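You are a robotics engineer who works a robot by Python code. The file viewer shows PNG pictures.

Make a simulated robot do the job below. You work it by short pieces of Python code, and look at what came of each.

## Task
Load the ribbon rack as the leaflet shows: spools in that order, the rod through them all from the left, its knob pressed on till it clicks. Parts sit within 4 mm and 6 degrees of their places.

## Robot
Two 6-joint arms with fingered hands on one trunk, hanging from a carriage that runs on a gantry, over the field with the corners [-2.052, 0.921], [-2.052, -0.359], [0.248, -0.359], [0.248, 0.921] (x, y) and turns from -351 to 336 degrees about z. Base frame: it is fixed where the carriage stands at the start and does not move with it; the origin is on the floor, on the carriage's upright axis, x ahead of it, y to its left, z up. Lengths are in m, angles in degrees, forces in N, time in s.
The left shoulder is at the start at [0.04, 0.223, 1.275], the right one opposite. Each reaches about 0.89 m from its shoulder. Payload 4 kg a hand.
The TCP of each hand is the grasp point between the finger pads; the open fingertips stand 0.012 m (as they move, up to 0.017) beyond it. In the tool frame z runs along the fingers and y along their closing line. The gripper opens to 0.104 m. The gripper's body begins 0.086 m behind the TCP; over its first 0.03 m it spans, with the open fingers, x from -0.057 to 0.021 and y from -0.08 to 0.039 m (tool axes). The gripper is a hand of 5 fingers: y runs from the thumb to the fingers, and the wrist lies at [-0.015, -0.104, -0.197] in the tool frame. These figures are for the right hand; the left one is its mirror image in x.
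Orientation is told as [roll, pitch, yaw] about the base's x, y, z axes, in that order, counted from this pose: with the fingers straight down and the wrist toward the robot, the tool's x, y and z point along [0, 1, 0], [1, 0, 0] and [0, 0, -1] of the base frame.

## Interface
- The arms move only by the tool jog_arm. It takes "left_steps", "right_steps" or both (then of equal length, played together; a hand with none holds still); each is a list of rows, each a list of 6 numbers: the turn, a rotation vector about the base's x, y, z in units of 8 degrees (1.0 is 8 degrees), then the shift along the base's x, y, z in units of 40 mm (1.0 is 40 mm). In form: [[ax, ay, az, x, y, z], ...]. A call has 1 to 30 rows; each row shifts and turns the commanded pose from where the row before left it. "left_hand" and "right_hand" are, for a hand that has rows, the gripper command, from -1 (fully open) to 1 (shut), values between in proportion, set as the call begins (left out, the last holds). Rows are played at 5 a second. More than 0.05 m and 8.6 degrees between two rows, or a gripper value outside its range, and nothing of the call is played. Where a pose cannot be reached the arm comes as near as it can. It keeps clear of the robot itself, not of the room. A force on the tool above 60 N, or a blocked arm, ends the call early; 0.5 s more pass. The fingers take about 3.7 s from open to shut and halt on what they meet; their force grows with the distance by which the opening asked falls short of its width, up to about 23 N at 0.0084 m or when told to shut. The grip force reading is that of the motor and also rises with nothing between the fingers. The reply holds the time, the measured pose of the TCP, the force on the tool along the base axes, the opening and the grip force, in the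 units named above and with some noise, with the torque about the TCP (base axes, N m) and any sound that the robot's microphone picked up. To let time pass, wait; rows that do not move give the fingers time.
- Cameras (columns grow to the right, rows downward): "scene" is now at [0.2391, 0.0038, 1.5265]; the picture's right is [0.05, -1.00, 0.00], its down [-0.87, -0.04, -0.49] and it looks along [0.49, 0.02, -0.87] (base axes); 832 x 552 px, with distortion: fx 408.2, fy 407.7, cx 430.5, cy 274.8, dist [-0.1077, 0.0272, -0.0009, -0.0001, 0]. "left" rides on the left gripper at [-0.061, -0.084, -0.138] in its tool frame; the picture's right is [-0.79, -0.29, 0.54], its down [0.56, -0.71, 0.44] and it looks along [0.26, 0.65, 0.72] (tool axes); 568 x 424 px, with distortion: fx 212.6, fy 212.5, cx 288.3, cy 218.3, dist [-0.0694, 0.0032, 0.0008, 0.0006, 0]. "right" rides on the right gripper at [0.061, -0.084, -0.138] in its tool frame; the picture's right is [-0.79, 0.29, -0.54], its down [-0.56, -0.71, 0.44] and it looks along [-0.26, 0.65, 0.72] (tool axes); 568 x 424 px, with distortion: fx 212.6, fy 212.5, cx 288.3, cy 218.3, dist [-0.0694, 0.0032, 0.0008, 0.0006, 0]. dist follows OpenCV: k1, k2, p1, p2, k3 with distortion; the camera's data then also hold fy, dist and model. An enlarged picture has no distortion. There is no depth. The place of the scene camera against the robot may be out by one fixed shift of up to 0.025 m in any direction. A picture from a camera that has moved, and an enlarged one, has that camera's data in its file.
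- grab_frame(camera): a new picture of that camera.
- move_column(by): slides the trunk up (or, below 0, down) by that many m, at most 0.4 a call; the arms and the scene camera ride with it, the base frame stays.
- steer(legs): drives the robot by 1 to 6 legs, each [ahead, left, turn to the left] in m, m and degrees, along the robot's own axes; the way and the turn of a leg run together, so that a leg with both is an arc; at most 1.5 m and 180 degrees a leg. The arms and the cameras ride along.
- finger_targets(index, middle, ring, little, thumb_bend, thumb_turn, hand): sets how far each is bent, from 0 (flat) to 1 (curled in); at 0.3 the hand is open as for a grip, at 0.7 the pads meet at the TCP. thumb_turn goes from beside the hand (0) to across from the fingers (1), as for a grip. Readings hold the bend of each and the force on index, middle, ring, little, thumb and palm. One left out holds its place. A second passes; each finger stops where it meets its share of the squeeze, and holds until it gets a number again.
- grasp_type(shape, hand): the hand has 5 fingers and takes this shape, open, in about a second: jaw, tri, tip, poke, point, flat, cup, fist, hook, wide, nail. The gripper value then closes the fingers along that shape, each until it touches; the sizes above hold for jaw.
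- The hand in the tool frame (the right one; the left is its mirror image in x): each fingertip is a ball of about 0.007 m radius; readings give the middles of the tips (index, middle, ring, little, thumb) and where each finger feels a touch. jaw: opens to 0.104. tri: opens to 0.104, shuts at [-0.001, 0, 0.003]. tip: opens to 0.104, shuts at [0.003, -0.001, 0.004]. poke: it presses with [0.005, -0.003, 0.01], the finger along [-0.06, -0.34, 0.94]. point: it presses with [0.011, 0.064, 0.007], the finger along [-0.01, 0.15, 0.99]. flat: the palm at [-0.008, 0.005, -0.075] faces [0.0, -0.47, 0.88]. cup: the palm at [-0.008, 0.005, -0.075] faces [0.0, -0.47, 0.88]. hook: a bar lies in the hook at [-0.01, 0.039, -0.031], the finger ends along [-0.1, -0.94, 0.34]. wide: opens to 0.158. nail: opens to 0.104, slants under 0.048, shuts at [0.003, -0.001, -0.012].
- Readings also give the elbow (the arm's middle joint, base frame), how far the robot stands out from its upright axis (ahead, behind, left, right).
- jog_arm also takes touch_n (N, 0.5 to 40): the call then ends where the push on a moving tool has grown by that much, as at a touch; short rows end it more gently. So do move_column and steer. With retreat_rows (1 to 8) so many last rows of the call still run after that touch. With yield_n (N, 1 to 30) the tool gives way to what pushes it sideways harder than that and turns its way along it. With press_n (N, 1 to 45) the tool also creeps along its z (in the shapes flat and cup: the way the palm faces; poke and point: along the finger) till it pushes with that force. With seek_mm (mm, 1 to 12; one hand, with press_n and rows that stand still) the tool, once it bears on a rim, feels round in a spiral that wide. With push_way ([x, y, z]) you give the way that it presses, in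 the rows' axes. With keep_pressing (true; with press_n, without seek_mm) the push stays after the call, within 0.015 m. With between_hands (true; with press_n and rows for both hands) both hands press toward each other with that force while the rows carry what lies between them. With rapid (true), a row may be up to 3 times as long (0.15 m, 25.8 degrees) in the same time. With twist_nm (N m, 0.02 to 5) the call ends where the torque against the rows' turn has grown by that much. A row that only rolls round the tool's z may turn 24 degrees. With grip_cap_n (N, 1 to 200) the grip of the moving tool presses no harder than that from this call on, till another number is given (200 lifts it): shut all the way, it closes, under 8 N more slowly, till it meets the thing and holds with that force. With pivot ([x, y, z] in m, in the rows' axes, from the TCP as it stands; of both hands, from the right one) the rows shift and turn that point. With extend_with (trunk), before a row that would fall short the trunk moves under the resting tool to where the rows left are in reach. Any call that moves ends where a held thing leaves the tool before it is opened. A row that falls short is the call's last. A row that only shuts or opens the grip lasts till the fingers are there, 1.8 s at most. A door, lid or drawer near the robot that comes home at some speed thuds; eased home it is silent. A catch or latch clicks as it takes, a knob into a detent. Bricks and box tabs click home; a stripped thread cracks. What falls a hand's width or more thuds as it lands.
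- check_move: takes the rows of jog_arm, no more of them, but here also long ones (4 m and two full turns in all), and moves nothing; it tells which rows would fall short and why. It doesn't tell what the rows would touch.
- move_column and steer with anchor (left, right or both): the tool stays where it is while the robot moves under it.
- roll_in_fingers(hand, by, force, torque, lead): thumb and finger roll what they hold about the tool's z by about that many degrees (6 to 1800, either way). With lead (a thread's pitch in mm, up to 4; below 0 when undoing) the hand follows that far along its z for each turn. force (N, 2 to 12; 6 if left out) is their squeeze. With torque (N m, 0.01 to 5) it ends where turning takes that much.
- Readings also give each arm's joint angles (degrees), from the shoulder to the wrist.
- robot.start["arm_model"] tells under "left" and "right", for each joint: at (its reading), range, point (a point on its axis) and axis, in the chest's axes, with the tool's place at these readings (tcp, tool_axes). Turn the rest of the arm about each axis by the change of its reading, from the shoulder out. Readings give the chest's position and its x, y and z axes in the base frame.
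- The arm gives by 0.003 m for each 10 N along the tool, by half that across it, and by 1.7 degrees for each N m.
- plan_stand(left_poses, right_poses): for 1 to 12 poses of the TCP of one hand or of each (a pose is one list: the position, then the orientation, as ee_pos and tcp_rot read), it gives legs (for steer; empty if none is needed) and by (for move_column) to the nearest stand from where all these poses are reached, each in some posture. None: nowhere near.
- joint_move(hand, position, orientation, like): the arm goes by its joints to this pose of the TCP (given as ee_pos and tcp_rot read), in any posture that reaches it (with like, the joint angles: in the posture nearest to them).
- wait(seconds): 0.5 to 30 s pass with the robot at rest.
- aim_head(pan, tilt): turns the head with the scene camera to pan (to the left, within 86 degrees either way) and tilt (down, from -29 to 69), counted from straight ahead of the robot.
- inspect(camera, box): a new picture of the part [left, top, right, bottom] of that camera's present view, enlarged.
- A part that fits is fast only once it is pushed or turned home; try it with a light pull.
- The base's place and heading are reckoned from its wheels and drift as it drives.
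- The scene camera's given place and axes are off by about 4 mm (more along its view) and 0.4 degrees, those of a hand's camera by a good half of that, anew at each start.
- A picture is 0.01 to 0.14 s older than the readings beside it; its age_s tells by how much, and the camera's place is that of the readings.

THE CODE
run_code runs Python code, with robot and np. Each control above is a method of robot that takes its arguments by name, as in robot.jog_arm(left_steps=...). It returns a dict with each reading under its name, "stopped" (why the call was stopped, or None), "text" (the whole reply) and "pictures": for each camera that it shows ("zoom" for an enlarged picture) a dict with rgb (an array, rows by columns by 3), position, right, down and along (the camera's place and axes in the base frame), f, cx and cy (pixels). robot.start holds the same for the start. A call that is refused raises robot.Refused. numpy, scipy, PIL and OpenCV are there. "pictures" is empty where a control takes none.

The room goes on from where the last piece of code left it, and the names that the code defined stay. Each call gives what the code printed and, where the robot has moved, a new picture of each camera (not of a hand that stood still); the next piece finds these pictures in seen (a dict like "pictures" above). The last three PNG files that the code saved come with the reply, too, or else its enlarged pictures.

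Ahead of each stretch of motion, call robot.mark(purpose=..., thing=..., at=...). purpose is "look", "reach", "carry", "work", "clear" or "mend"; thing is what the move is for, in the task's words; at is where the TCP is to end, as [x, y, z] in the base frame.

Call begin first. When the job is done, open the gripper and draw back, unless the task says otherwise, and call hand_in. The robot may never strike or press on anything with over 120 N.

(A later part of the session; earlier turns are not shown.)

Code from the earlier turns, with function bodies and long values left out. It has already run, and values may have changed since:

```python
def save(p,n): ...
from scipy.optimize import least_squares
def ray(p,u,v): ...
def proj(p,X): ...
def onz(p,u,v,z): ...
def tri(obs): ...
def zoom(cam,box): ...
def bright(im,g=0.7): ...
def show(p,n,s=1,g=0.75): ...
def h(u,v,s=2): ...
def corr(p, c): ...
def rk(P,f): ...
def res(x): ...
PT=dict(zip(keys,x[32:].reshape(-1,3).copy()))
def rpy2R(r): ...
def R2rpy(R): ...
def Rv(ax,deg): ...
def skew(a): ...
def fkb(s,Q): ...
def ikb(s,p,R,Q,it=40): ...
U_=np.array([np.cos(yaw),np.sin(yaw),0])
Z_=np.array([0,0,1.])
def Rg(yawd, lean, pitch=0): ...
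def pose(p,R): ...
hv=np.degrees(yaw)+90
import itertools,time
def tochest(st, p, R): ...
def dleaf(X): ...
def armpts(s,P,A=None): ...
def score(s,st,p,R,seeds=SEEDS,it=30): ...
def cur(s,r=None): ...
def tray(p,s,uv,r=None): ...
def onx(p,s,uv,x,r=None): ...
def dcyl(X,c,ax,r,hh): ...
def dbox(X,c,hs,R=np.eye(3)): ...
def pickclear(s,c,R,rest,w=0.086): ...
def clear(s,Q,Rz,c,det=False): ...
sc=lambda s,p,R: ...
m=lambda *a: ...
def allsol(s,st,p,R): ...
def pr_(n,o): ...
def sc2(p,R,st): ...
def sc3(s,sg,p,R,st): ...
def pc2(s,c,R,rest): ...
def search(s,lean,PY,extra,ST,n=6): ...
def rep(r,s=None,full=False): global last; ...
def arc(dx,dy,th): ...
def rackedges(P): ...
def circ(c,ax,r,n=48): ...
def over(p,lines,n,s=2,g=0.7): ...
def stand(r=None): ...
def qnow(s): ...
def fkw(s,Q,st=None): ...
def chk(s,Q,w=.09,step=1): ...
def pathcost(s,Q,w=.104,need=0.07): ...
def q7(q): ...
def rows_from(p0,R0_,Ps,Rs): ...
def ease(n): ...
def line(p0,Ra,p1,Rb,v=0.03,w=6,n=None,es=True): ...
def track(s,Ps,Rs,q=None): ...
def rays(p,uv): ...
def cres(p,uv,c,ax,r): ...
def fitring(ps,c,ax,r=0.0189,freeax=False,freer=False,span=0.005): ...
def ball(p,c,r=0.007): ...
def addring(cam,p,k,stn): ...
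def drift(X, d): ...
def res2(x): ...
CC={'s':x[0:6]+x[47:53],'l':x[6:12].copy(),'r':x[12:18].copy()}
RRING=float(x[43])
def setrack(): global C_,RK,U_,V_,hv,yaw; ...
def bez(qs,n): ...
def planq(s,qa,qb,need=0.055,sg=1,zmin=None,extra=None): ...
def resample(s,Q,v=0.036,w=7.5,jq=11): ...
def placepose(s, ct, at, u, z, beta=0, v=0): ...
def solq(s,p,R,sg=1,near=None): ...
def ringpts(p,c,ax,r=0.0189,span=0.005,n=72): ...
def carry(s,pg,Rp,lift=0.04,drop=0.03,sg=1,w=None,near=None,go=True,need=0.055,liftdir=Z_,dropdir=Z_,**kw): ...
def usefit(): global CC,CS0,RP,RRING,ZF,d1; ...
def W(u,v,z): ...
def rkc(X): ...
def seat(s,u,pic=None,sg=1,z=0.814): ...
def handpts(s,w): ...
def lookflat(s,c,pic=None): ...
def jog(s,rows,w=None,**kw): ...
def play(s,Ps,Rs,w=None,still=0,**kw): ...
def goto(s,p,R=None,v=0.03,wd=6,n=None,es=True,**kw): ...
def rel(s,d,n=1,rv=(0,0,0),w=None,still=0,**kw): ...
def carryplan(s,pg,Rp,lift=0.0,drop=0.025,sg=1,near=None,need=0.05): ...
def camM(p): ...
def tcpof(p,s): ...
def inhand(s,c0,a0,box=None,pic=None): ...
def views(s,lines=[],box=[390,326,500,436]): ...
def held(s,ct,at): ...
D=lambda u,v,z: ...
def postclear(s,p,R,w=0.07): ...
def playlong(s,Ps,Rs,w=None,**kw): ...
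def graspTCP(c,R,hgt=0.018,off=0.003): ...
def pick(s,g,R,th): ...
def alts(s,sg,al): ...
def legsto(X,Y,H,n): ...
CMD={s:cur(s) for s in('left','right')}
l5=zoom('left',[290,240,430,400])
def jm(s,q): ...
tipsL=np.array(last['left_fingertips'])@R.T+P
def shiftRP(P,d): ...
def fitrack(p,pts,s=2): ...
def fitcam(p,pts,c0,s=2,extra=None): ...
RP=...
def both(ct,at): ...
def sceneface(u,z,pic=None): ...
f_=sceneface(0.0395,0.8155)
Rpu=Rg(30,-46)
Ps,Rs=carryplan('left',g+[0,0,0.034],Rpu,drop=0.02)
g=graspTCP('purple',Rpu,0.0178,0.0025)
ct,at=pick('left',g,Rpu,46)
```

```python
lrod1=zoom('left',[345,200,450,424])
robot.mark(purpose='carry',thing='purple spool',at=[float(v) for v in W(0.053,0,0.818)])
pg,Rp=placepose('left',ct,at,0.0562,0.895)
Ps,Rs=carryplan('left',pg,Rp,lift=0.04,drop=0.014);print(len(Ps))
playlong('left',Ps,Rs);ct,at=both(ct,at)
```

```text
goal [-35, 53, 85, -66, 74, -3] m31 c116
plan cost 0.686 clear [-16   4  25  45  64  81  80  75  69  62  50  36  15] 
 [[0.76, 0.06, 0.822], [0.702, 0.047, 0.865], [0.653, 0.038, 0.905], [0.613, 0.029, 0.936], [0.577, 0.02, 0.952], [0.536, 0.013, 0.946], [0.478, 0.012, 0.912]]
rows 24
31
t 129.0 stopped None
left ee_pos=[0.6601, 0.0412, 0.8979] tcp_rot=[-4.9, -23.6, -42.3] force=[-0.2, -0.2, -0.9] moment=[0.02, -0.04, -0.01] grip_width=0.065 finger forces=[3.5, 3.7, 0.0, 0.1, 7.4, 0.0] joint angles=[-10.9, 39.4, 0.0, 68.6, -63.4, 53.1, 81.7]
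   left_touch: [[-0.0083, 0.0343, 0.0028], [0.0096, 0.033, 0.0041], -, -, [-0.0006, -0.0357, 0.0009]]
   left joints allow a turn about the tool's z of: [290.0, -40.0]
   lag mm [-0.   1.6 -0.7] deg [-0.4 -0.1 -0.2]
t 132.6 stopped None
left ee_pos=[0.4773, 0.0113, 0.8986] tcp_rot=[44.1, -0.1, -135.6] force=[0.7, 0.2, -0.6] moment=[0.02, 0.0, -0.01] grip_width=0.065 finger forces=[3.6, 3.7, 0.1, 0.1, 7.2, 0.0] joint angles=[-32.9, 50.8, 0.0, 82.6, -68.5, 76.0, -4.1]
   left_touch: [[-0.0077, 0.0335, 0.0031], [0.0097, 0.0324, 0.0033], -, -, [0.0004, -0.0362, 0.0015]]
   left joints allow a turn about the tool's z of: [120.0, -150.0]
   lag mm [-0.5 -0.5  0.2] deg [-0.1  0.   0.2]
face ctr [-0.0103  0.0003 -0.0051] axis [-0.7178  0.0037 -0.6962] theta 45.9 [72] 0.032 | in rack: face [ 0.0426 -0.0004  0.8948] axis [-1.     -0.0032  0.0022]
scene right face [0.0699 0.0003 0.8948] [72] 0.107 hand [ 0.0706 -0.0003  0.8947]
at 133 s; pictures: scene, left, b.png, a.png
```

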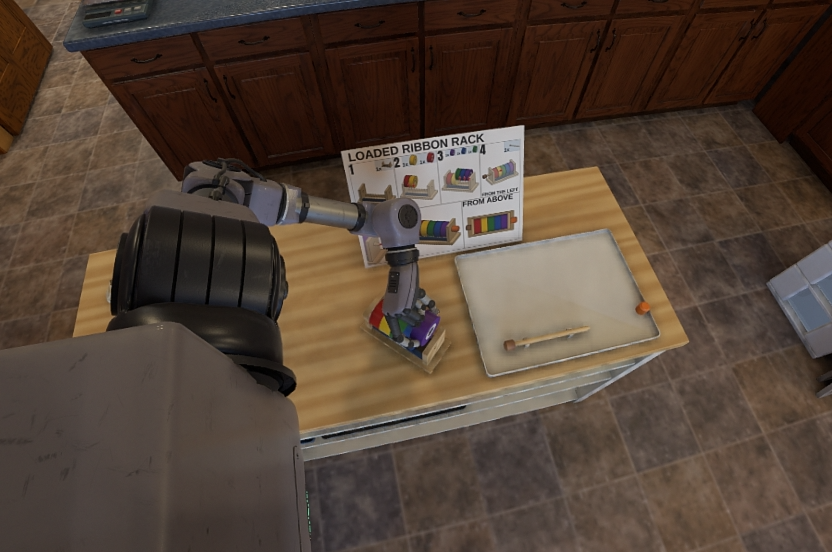

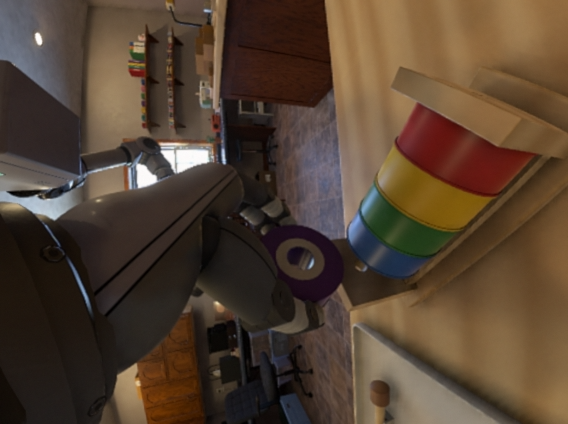

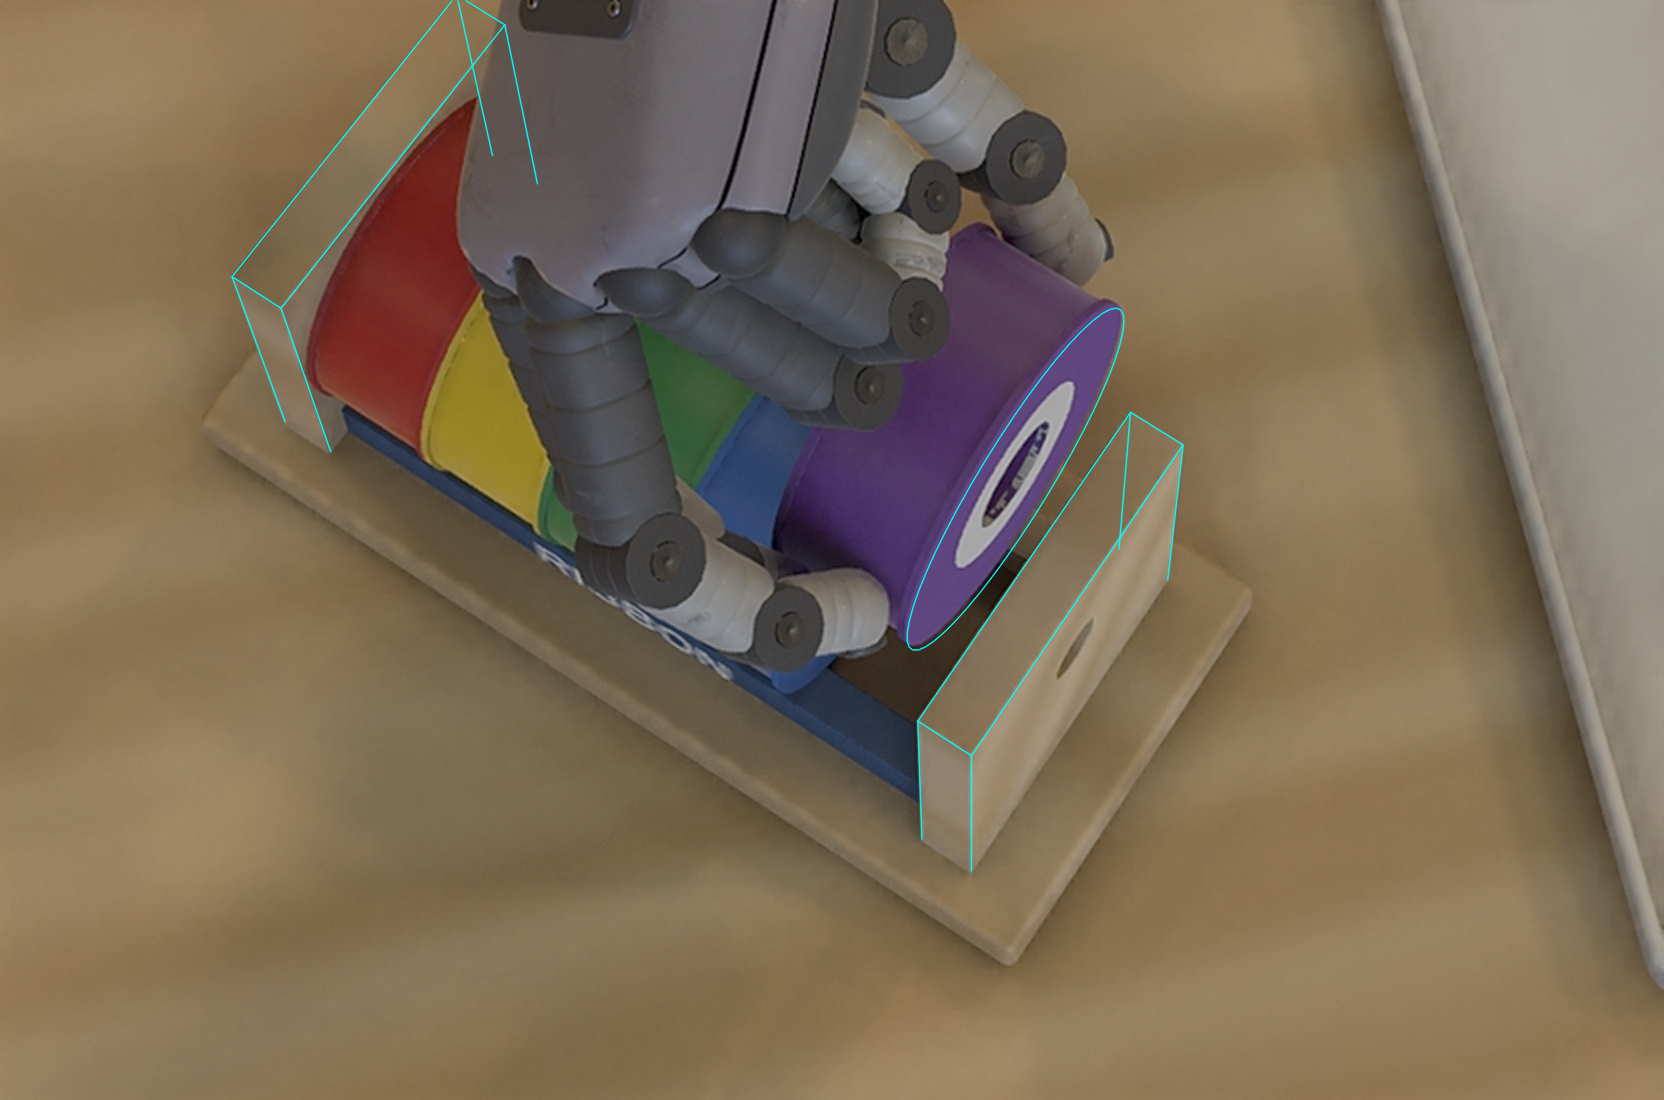

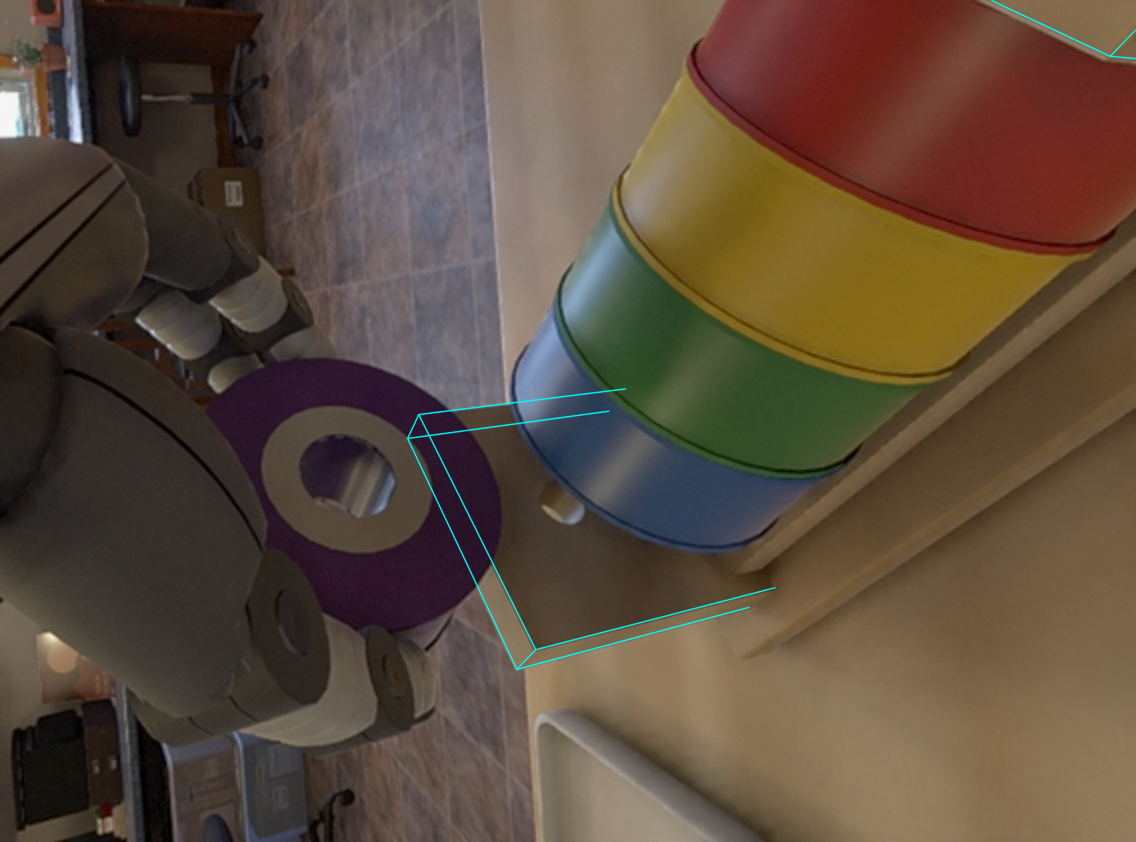

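```python
P,R=CMD['left']
play('left',[P+D(0,0.0002,-z) for z in(0.005,0.011,0.018,0.028,0.04,0.052,0.063,0.071,0.076,0.0795)],[R]*10,touch_n=2.5)
P_,R_=cur('left');print(rkc(P_+R_@ct))
q=corr(zoom('scene',[365,290,465,385]),CC['s']);over(q,rackedges(RP)[:16]+held('left',ct,at)[:1],'b.png')
```

```text
t 136.2 stopped None
left ee_pos=[0.478, 0.0124, 0.8187] tcp_rot=[44.1, -0.1, -135.6] force=[0.0, 0.4, -0.7] moment=[0.0, 0.0, -0.01] grip_width=0.065 finger forces=[3.6, 3.7, 0.0, 0.0, 7.3, 0.0] joint angles=[-21.6, 38.9, 0.0, 64.2, -80.6, 82.9, -13.1]
   left_touch: [[-0.0081, 0.0344, 0.0039], [0.0099, 0.0331, 0.0042], -, -, [-0.0006, -0.0366, 0.0025]]
   left joints allow a turn about the tool's z of: [120.0, -170.0]
   lag mm [ 0.1  0.4 -0.2] deg [-0.1  0.   0.2]
[0.0418 0.0009 0.8152]
at 136 s; pictures: scene, left, b.png
```

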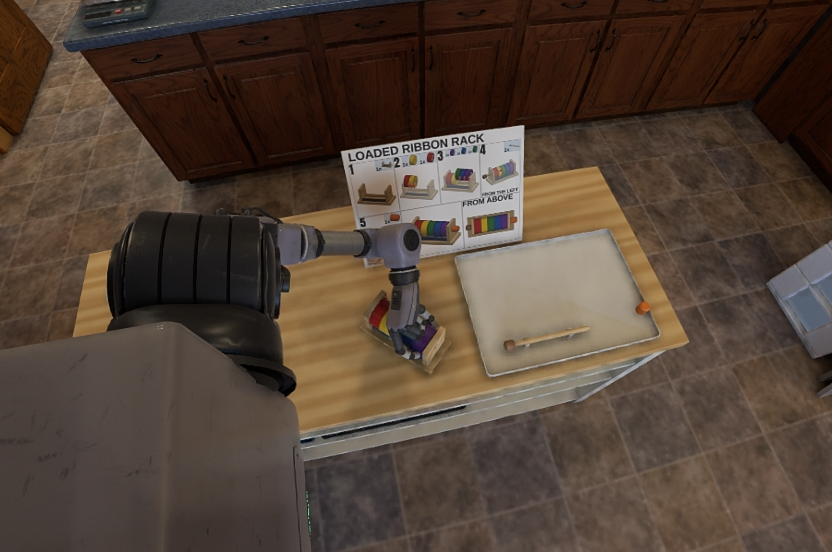

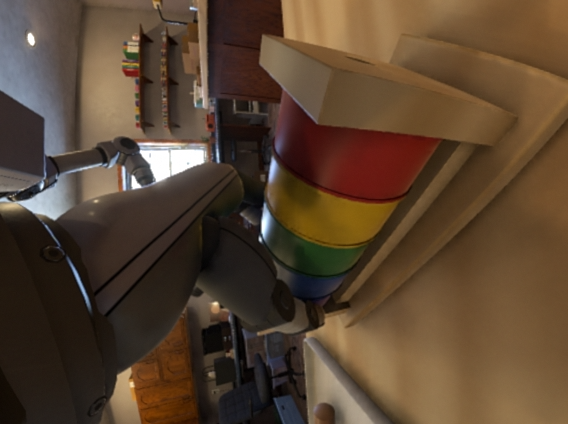

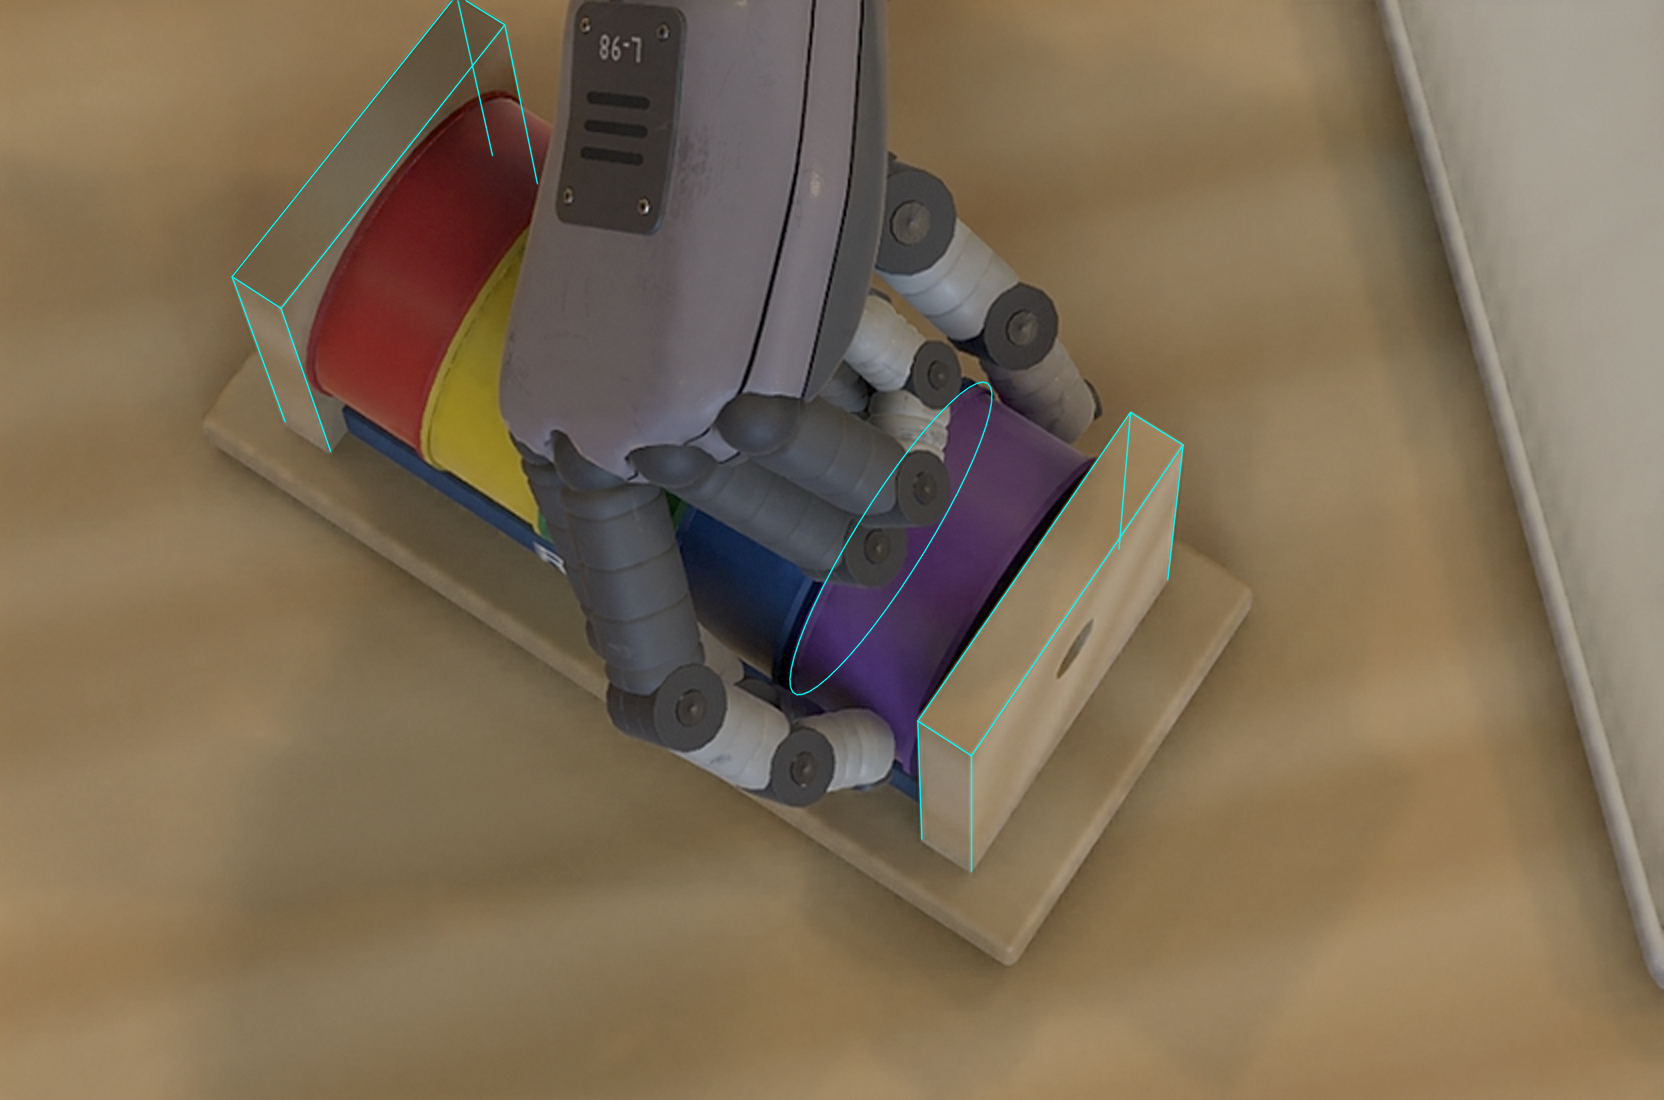

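```python
P,R=CMD['left']
robot.mark(purpose='clear',thing='purple spool',at=[float(v) for v in P+D(0,0,0.065)])
rel('left',[0,0,0],w=0.084)
play('left',[P+D(0,0,0.006),P+D(-0.001,0,0.02),P+D(-0.002,0,0.044),P+D(-0.001,0,0.068)],[R]*4)
s2r=zoom('scene',[498,315,598,360])
show(s2r,'a.png',2);show(lrod1,'b.png',2);show(l5,'c.png',2)
```

```text
t 137.7 stopped None
left ee_pos=[0.4779, 0.0127, 0.819] tcp_rot=[44.1, -0.1, -135.5] force=[-0.3, -0.2, 0.4] moment=[0.03, -0.02, -0.01] grip_width=0.0848 finger forces=[0.0, 0.0, 0.0, 0.0, 0.0, 0.1] joint angles=[-21.7, 38.9, 0.0, 64.3, -80.6, 82.8, -13.0]
   left_mean force: [0.15, 0.05, -0.17]
   right_mean force: [-0.17, 0.03, -0.07]
   left joints allow a turn about the tool's z of: [120.0, -170.0]
   lag mm [-0.   0.7  0.1] deg [-0.1  0.   0.3]
t 139.0 stopped None
left ee_pos=[0.4777, 0.012, 0.8874] tcp_rot=[44.0, -0.2, -135.5] force=[0.1, -0.3, -0.2] moment=[0.01, -0.03, -0.01] grip_width=0.0843 finger forces=[0.1, 0.0, 0.0, 0.0, 0.0, 0.0] joint angles=[-31.3, 48.8, 0.0, 80.4, -70.6, 77.2, -4.9]
   left joints allow a turn about the tool's z of: [120.0, -150.0]
   lag mm [ 0.5 -0.7  0.5] deg [-0.1  0.2  0.3]
at 139 s; pictures: scene, left, a.png, b.png, c.png
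```

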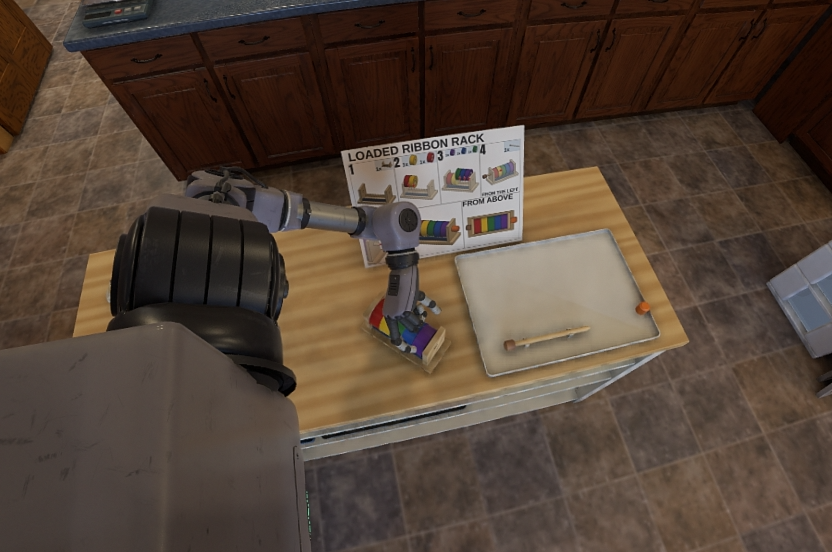

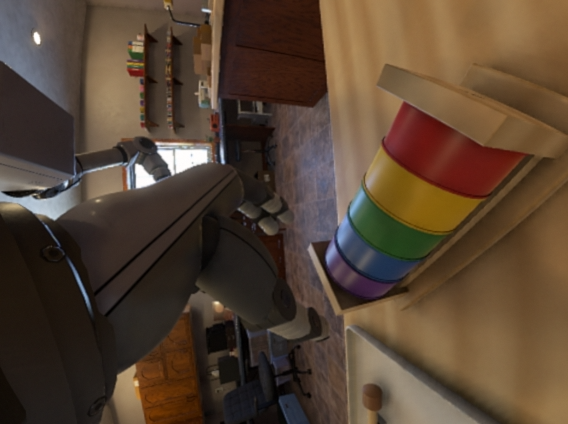

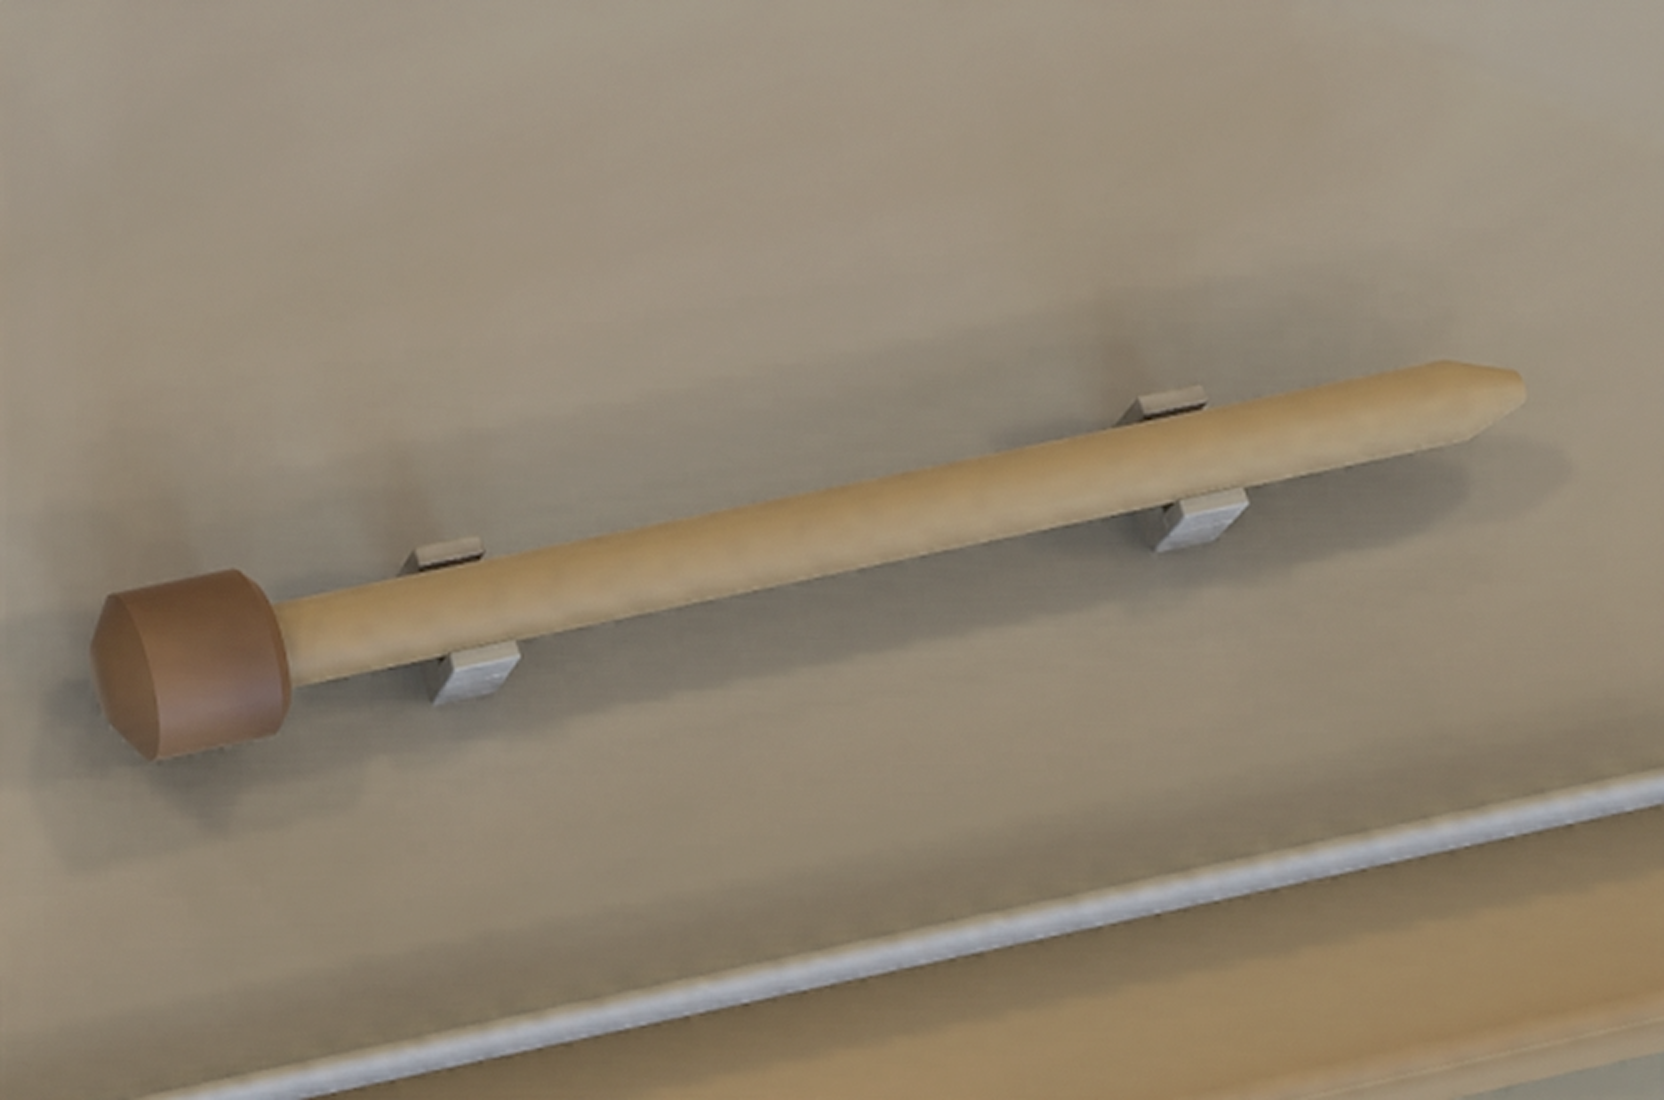

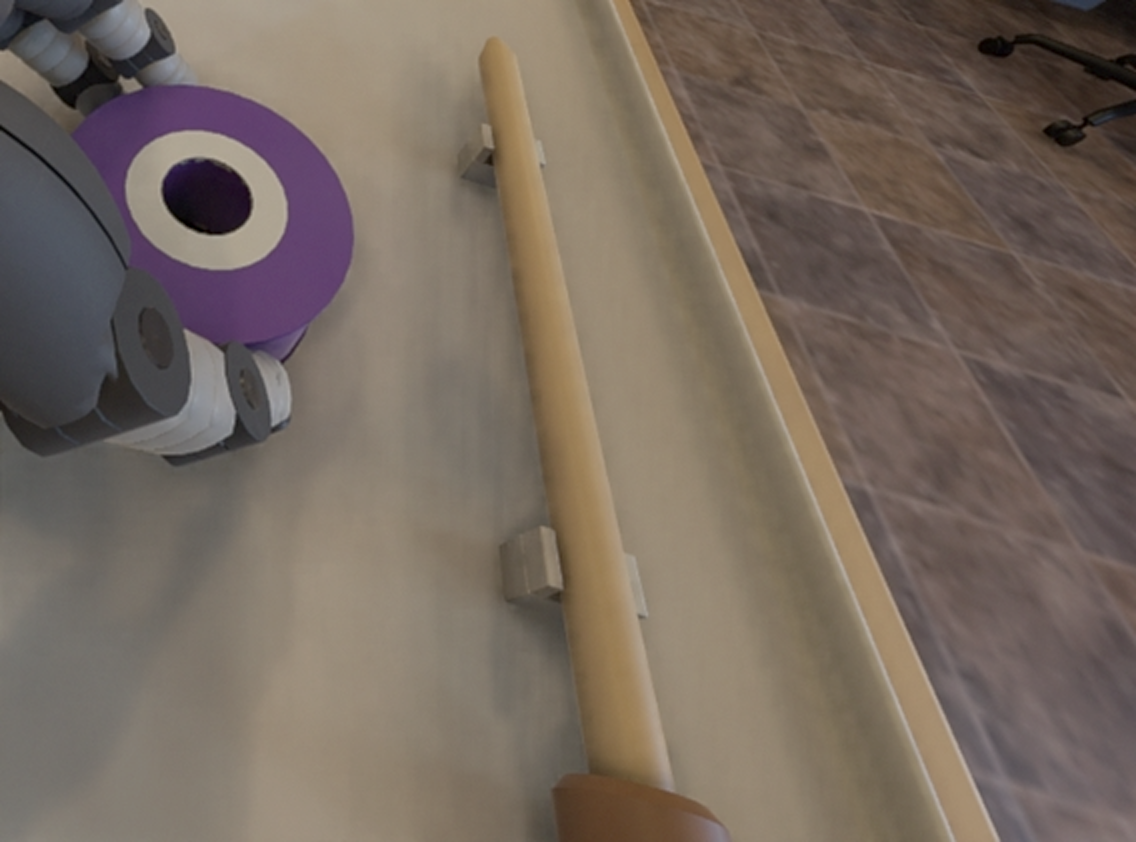

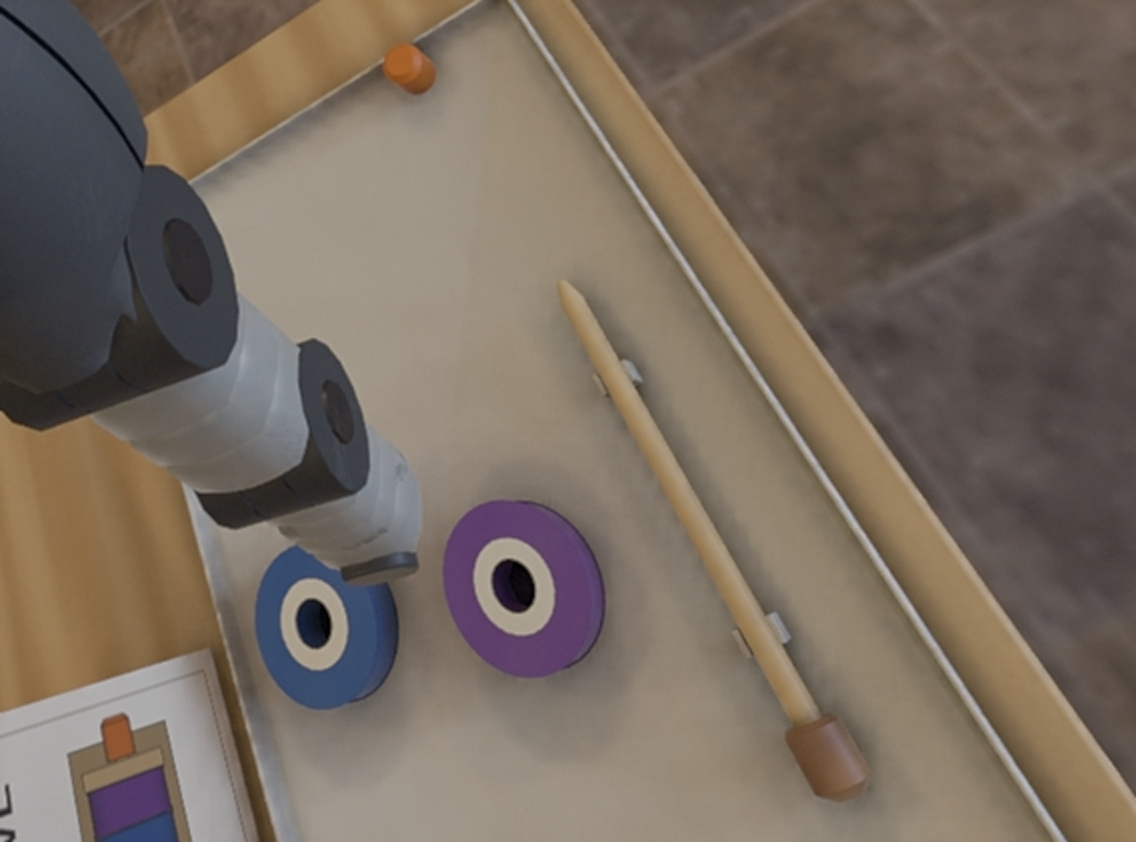

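```python
def fitaxis(obs,p0,d0,r=0.006,freer=False,prior=1e-3):
    d0=np.array(d0,float);e1=np.cross(Z_,d0);e1/=np.linalg.norm(e1);e2=np.cross(d0,e1);rs=[ray(p,*uv) for p,uv in obs]
    def un(x):
        d=d0+5*(x[2]*e1+x[3]*e2);return p0+x[0]*e1+x[1]*e2,d/np.linalg.norm(d),r+x[4]*freer
    def f(x):
        p,d,rr=un(x);return np.r_[[abs((o-p)@np.cross(d,v))/np.linalg.norm(np.cross(d,v))-rr for o,v in rs],prior*x]
    s_=least_squares(f,np.zeros(5),x_scale=.001);return (*un(s_.x),(s_.fun[:-5]*1e3).round(2))
def along(p,uv,P,d):
    o,v=ray(p,*uv);A=np.array([[1,-d@v],[d@v,-1]]);return np.linalg.solve(A,[(o-P)@d,(o-P)@v])[0]
qs,ql=corr(s2r,CC['s']),corr(lrod1,CC['l'])
pr,dr,rr,e=fitaxis([(qs,h(*uv)) for uv in[(300,599),(1400,370),(320,680),(1420,450)]]+[(ql,h(*uv)) for uv in[(589,760),(484,85),(670,775),(521,80)]],np.array([.68,-.032,.777]),[1,0,0],freer=True);print(pr,dr,rr,e)
for n,uv in dict(apex=(96,684),cyl0=(135,676),cyl1=(257,651),cone=(1456,400),tip=(1520,387)).items():print(n,pr+dr*along(qs,h(*uv),pr,dr))
print('tip dia',np.linalg.norm(onz(qs,*h(1518,370),.777)-onz(qs,*h(1524,403),.777)),'head dia',np.linalg.norm(onz(qs,*h(170,581),.777)-onz(qs,*h(210,749),.777)))
ql=corr(l5,CC['l']);print([pr+dr*along(ql,h(*uv),pr,dr) for uv in[(812,728),(841,778),(562,282)]])
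```

```text
[ 0.68   -0.0314  0.7805] [ 1.     -0.0018  0.0016] 0.0057412952430800235 [ 0.06  0.1   0.06  0.1  -0.05 -0.12 -0.05 -0.11]
apex [ 0.6549 -0.0314  0.7805]
cyl0 [ 0.6606 -0.0314  0.7805]
cyl1 [ 0.6787 -0.0314  0.7805]
cone [ 0.8605 -0.0318  0.7808]
tip [ 0.8704 -0.0318  0.7808]
tip dia 0.005092101345348579 head dia 0.0250479141505715
[array([ 0.6776, -0.0314,  0.7805]), array([ 0.6613, -0.0314,  0.7805]), array([ 0.8699, -0.0318,  0.7808])]
at 139 s; pictures: none, as the robot has not moved
```

```python
def nrm(v):v=np.array(v,float);return v/np.linalg.norm(v)
def frame(d,e):d=nrm(d);e=nrm(e-d*(d@e));return np.stack([d,e,np.cross(d,e)],1)
EL=nrm([-0.007,0.037,0.001])
def dtool(e,lean,sg=-1):
    z=nrm(np.array([0,0,1.])-e*e[2]);x=np.cross(e,z);return nrm(sg*x*np.cos(np.radians(lean))+z*np.sin(np.radians(lean)))
def Rrod(dw,dt,e,beta):
    dw=nrm(dw);hz=nrm(np.cross(Z_,dw));ew=hz*np.cos(np.radians(beta))+np.cross(dw,hz)*np.sin(np.radians(beta));return frame(dw,ew)@frame(dt,e).T
for ln in(12,25):
  dt=dtool(EL,ln)
  for b in(-10,0,10):
    for z in(.782,.85):pr_((ln,b,z),allsol('left',stand(),np.array([.667,-.031,z]),Rrod([1,0,0],dt,EL,b)))
ST=np.array(list(itertools.product([0.2,0.24],np.arange(-0.35,-0.15,0.03),np.arange(30,81,5),[-0.06,-0.03,0,0.03,0.06,0.1,0.135])),float)
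KP={sg:alts('right',sg,[[(np.array([1.021,-.015,z]),Rg(y,-40)) for z in(.782,.83)] for y in(70,90,110)]) for sg in(-1,1)}
KR={sg:alts('right',sg,[[(W(u,0,.825),Rg(hv,50,b)) for u in(.10,.14)] for b in(-20,0,20)]) for sg in(-1,1)}
for ln in(12,25):
 dt=dtool(EL,ln)
 RI={sg:alts('left',sg,[[(W(u,0,.827),Rrod(U_,dt,EL,b)) for u in(-.3,-.19,-.095)] for b in(-10,0,10,20,30)]) for sg in(-1,1)}
 for sl in(-1,1):
  for sr in(1,):
    tot=np.min([RI[sl].max(1),KP[sr].max(1),KR[sr].max(1)],0);print(ln,sl,sr)
    for i in np.argsort(-tot)[:4]:print(ST[i],round(tot[i],1),*[a[i].round().astype(int).tolist() for a in(RI[sl],KP[sr],KR[sr])])
```

```text
(12, -10, 0.782) [2, -5, 73, -35, -75, 115] m18 c104 | [2, 9, 84, 161, 83, -72] m3 c111
   (12, -10, 0.85) [1, -7, 87, -35, -86, 108] m16 c101 | [0, 11, 98, 164, 95, -76] m0 c153
   (12, 0, 0.782) [3, -8, 66, -49, -74, 122] m15 c96 | [2, 3, 83, 145, 83, -71] m19 c104
   (12, 0, 0.85) [1, -10, 82, -48, -83, 112] m13 c91 | [0, 4, 98, 146, 94, -78] m18 c133
   (12, 10, 0.782) [5, -10, 57, -62, -74, 131] m13 c90 | [3, -2, 79, 130, 83, -68] m21 c94
   (12, 10, 0.85) [2, -12, 75, -61, -81, 119] m11 c84 | [0, -2, 95, 130, 91, -78] m21 c114
   (25, -10, 0.782) [-4, -6, 77, -39, -63, 126] m17 c101 | [-5, 9, 89, 159, 72, -62] m5 c101
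   (25, -10, 0.85) [-6, -7, 92, -37, -73, 117] m16 c99 | [-7, 12, 103, 163, 84, -66] m1 c155
   (25, 0, 0.782) [-3, -8, 70, -54, -62, 134] m15 c94 | [-4, 3, 88, 143, 72, -61] m21 c94
   (25, 0, 0.85) [-6, -10, 86, -52, -70, 122] m13 c90 | [-7, 4, 103, 146, 82, -68] m18 c134
   (25, 10, 0.782) [-2, -10, 62, -68, -64, 143] m13 c84 | [-3, -2, 84, 127, 72, -58] m21 c84
   (25, 10, 0.85) [-5, -12, 79, -66, -69, 129] m11 c85 | [-7, -2, 100, 129, 79, -68] m21 c114
12 -1 1
[ 0.24 -0.32 45.   -0.06] 12.0 [12, 11, -99, -99, 1] [-47, 16, -53] [16, -99, 10]
[ 0.24 -0.35 50.   -0.06] 11.6 [11, 11, 11, 12, 7] [-48, 15, -52] [16, 3, 12]
[ 0.24 -0.35 55.   -0.03] 9.0 [5, 5, 5, 7, 9] [-47, 17, 3] [20, 6, 16]
[ 0.24 -0.35 55.   -0.06] 7.2 [4, 4, 4, 5, 7] [-53, 17, 22] [19, 11, 9]
12 1 1
[ 0.24 -0.32 65.    0.  ] 19.7 [-99, -99, -77, 6, 20] [-51, 16, 27] [28, 16, 9]
[ 0.24 -0.35 65.    0.  ] 19.2 [-99, -99, 0, 8, 21] [-48, 14, 19] [26, 16, 9]
[ 0.24 -0.35 65.   -0.03] 17.9 [-99, -99, -99, 2, 18] [-54, 20, 29] [25, 23, 9]
[ 0.24 -0.35 70.   -0.03] 17.2 [-99, -99, 1, 10, 17] [-56, 19, 27] [26, 18, 2]
25 -1 1
[ 0.24 -0.32 50.   -0.03] 17.8 [18, 18, 16, 12, 0] [-46, 18, -52] [20, -99, 14]
[ 0.24 -0.35 55.   -0.06] 17.5 [15, 16, 17, 18, 15] [-53, 17, 22] [19, 11, 9]
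[ 0.24 -0.35 55.   -0.03] 17.0 [15, 16, 18, 19, 16] [-47, 17, 3] [20, 6, 16]
[ 0.24 -0.35 60.   -0.03] 15.9 [8, 9, 11, 13, 16] [-51, 20, 22] [23, 14, 15]
25 1 1
[ 0.24 -0.26 65.    0.03] 20.1 [-99, -99, 4, 20, 16] [-47, 11, 27] [29, -49, 12]
[ 0.24 -0.32 70.    0.03] 20.1 [-99, 2, 10, 20, 16] [-47, 9, 24] [31, 10, 7]
[ 0.24 -0.29 65.    0.03] 19.8 [-99, -99, 5, 20, 16] [-47, 11, 23] [30, -47, 11]
[ 0.24 -0.32 70.    0.  ] 18.3 [-99, -99, 7, 18, 16] [-52, 14, 25] [29, 13, 5]
at 139 s; pictures: none, as the robot has not moved
```

```python
dt=dtool(EL,20);Rrp=Rrod([1,-0.002,0],dt,EL,0)
for z in(.86,.92):
    qb=solq('left',np.array([.665,-.031,z]),Rrp,-1);chk('left',np.linspace(qnow('left'),qb,12),.104)
```

```text
goal [-4, -11, 87, -50, -76, 116] m12 c89
0 [0.477 0.012 0.888] [-31  49  80 -71  77  -5] tab,rack,leaf,body [163 116 104 247] hand leaf 124 low 0.871
1 [0.536 0.004 0.874] [-29  43  81 -69  63   6] tab,rack,leaf,body [146  90 121 236] hand leaf 145 low 0.857
2 [0.589 0.004 0.869] [-26  38  82 -67  49  17] tab,rack,leaf,body [131  70 142 223] hand leaf 173 low 0.855
3 [0.634 0.01  0.869] [-24  33  82 -65  35  28] tab,rack,leaf,body [119  55 166 210] hand leaf 191 low 0.851
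4 [0.669 0.019 0.872] [-21  27  83 -63  21  39] tab,rack,leaf,body [111  46 192 196] hand leaf 190 low 0.846
5 [0.693 0.029 0.874] [-19  22  83 -61   7  50] tab,rack,leaf,body [106  41 222 181] hand leaf 195 low 0.842
6 [0.708 0.036 0.875] [-16  16  84 -59  -6  61] tab,rack,leaf,body [106  41 244 166] hand leaf 207 low 0.838
7 [0.713 0.039 0.874] [-14  11  85 -58 -20  72] tab,rack,leaf,body [110  51 253 151] hand leaf 214 low 0.836
8 [0.711 0.035 0.87 ] [-11   5  85 -56 -34  83] tab,rack,leaf,body [118  78 265 136] hand leaf 196 low 0.836
9 [0.701 0.023 0.865] [ -9   0  86 -54 -48  94] tab,rack,leaf,body [130 115 284 120] hand leaf 190 low 0.839
10 [0.685 0.001 0.861] [ -6  -5  86 -52 -62 105] tab,rack,leaf,body [150 146 308 104] hand leaf 199 low 0.845
11 [ 0.665 -0.031  0.86 ] [ -4 -11  87 -50 -76 116] tab,rack,leaf,body [176 174 341  88] hand leaf 227 low 0.844
   goal [-3, -13, 98, -51, -83, 108] m10 c83
0 [0.477 0.012 0.888] [-31  49  80 -71  77  -5] tab,rack,leaf,body [163 116 104 247] hand leaf 124 low 0.871
1 [ 0.54  -0.001  0.878] [-29  43  82 -69  63   5] tab,rack,leaf,body [148  91 126 235] hand leaf 149 low 0.86
2 [ 0.598 -0.004  0.88 ] [-26  38  84 -67  48  16] tab,rack,leaf,body [136  74 152 222] hand leaf 182 low 0.864
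3 [0.648 0.    0.888] [-24  32  85 -65  33  26] tab,rack,leaf,body [128  64 180 209] hand leaf 209 low 0.871
4 [0.685 0.009 0.9  ] [-21  26  87 -63  19  36] tab,rack,leaf,body [125  60 212 194] hand leaf 210 low 0.874
5 [0.711 0.021 0.911] [-19  21  88 -62   4  46] tab,rack,leaf,body [126  61 246 179] hand leaf 216 low 0.876
6 [0.724 0.031 0.919] [-16  15  90 -60 -10  56] tab,rack,leaf,body [132  68 272 163] hand leaf 228 low 0.879
7 [0.727 0.037 0.924] [-14  10  91 -58 -25  67] tab,rack,leaf,body [143  90 283 147] hand leaf 244 low 0.882
8 [0.721 0.035 0.924] [-11   4  93 -56 -39  77] tab,rack,leaf,body [158 123 296 132] hand leaf 227 low 0.887
9 [0.708 0.024 0.922] [ -8  -2  95 -54 -54  87] tab,rack,leaf,body [178 148 315 115] hand leaf 220 low 0.893
10 [0.688 0.002 0.92 ] [ -6  -7  96 -53 -69  97] tab,rack,leaf,body [200 180 339  99] hand leaf 228 low 0.901
11 [ 0.665 -0.031  0.92 ] [ -3 -13  98 -51 -83 108] tab,rack,leaf,body [221 213 371  82] hand leaf 254 low 0.904
at 139 s; pictures: none, as the robot has not moved
```

```python
MID=np.array([-0.0035,0,0.003]);headc=np.array([0.671,-0.0314,0.7795]);g=headc-Rrp@MID
robot.mark(purpose='reach',thing='rod',at=[float(v) for v in g])
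last=robot.grasp_type(shape='tip',hand='left')
jm('left',solq('left',np.r_[g[:2],0.885],Rrp,-1))
goto('left',g+[0,0,0.026],Rrp,n=9,w=0.044);print(last['left_fingertips'])
def rodlines(hc,d):
    return [circ(hc-0.009*d,d,.0125),circ(hc+0.009*d,d,.0125),circ(hc+0.1905*d,d,.0059),circ(hc+0.2005*d,d,.0025),circ(hc+0.1*d,d,.0059)]
l8=zoom('left',[240,190,568,400]);q=corr(l8,CC['l']);P,R=tcpof(l8,'left');tipsL=np.array(last['left_fingertips'])@R.T+P
over(q,rodlines(headc,dr)+[ball(q,t) for t in tipsL[[0,4]]],'a.png')
l9=zoom('left',[255,205,365,315]);q=corr(l9,CC['l']);over(q,rodlines(headc,dr)+[ball(q,t) for t in tipsL[[0,4]]],'c.png')
q=corr(zoom('scene',[470,300,600,380]),CC['s']);over(q,rodlines(headc,dr)+[ball(q,t) for t in tipsL[[0,4]]],'b.png')
```

```text
goal [-4, -12, 91, -50, -79, 113] m11 c86
Traceback (most recent call last):
  File "code71", line 5, in <module>
    jm('left',solq('left',np.r_[g[:2],0.885],Rrp,-1))
    ~~^^^^^^^^^^^^^^^^^^^^^^^^^^^^^^^^^^^^^^^^^^^^^^^
  File "code56", line 3, in jm
    p,R=fkw(s,q);r=rep(robot.joint_move(hand=s,position=[float(v) for v in p[0]],orientation=[float(v) for v in R2rpy(R[0])],like=q7(q)),s);CMD[s]=(p[0],R[0]) if r['stopped'] is None else cur(s)
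                       ~~~~~~~~~~~~~~~~^^^^^^^^^^^^^^^^^^^^^^^^^^^^^^^^^^^^^^^^^^^^^^^^^^^^^^^^^^^^^^^^^^^^^^^^^^^^^^^^^^^^^^^^^^^^^^^^^
Refused: it found no way there; nothing moved
at 140 s; pictures: scene, left
```

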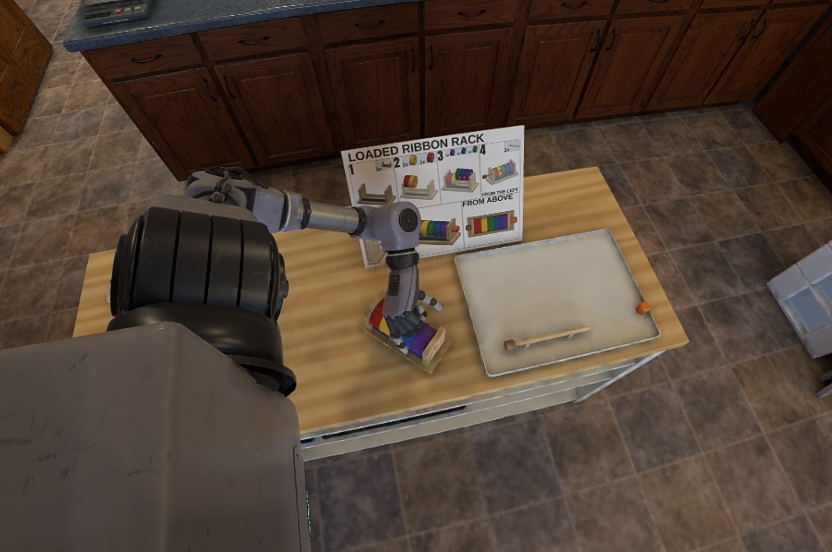

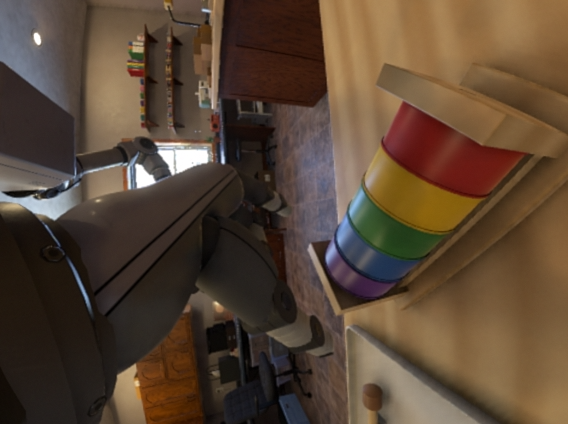

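```python
qb=solq('left',np.r_[g[:2],0.885],Rrp,-1)
Ps,Rs,Q2=resample('left',np.linspace(qnow('left'),qb,200),0.04,8.2,11);print(len(Ps));print(np.degrees(Q2[[9,10,11,12,13,14,15,16]]).round())
r=robot.check_move(left_steps=rows_from(*CMD['left'],Ps,Rs)[:30]);print(r['text'])
```

```text
goal [-4, -12, 91, -50, -79, 113] m11 c86
31
[[-22.  29.  84. -64.  26.  33.]
 [-21.  27.  84. -63.  21.  37.]
 [-20.  25.  85. -63.  16.  41.]
 [-19.  23.  85. -62.  11.  45.]
 [-19.  21.  85. -61.   5.  49.]
 [-18.  19.  86. -61.   0.  53.]
 [-17.  17.  86. -60.  -5.  57.]
 [-16.  15.  86. -59. -10.  61.]]
every row is in reach
left fingertips at the last pose, as now bent (base frame): [[0.677, 0.035, 0.886], [0.647, -0.03, 0.925], [0.629, -0.035, 0.927], [0.612, -0.039, 0.928], [0.679, -0.082, 0.884]]
at 142 s; pictures: scene, left
```

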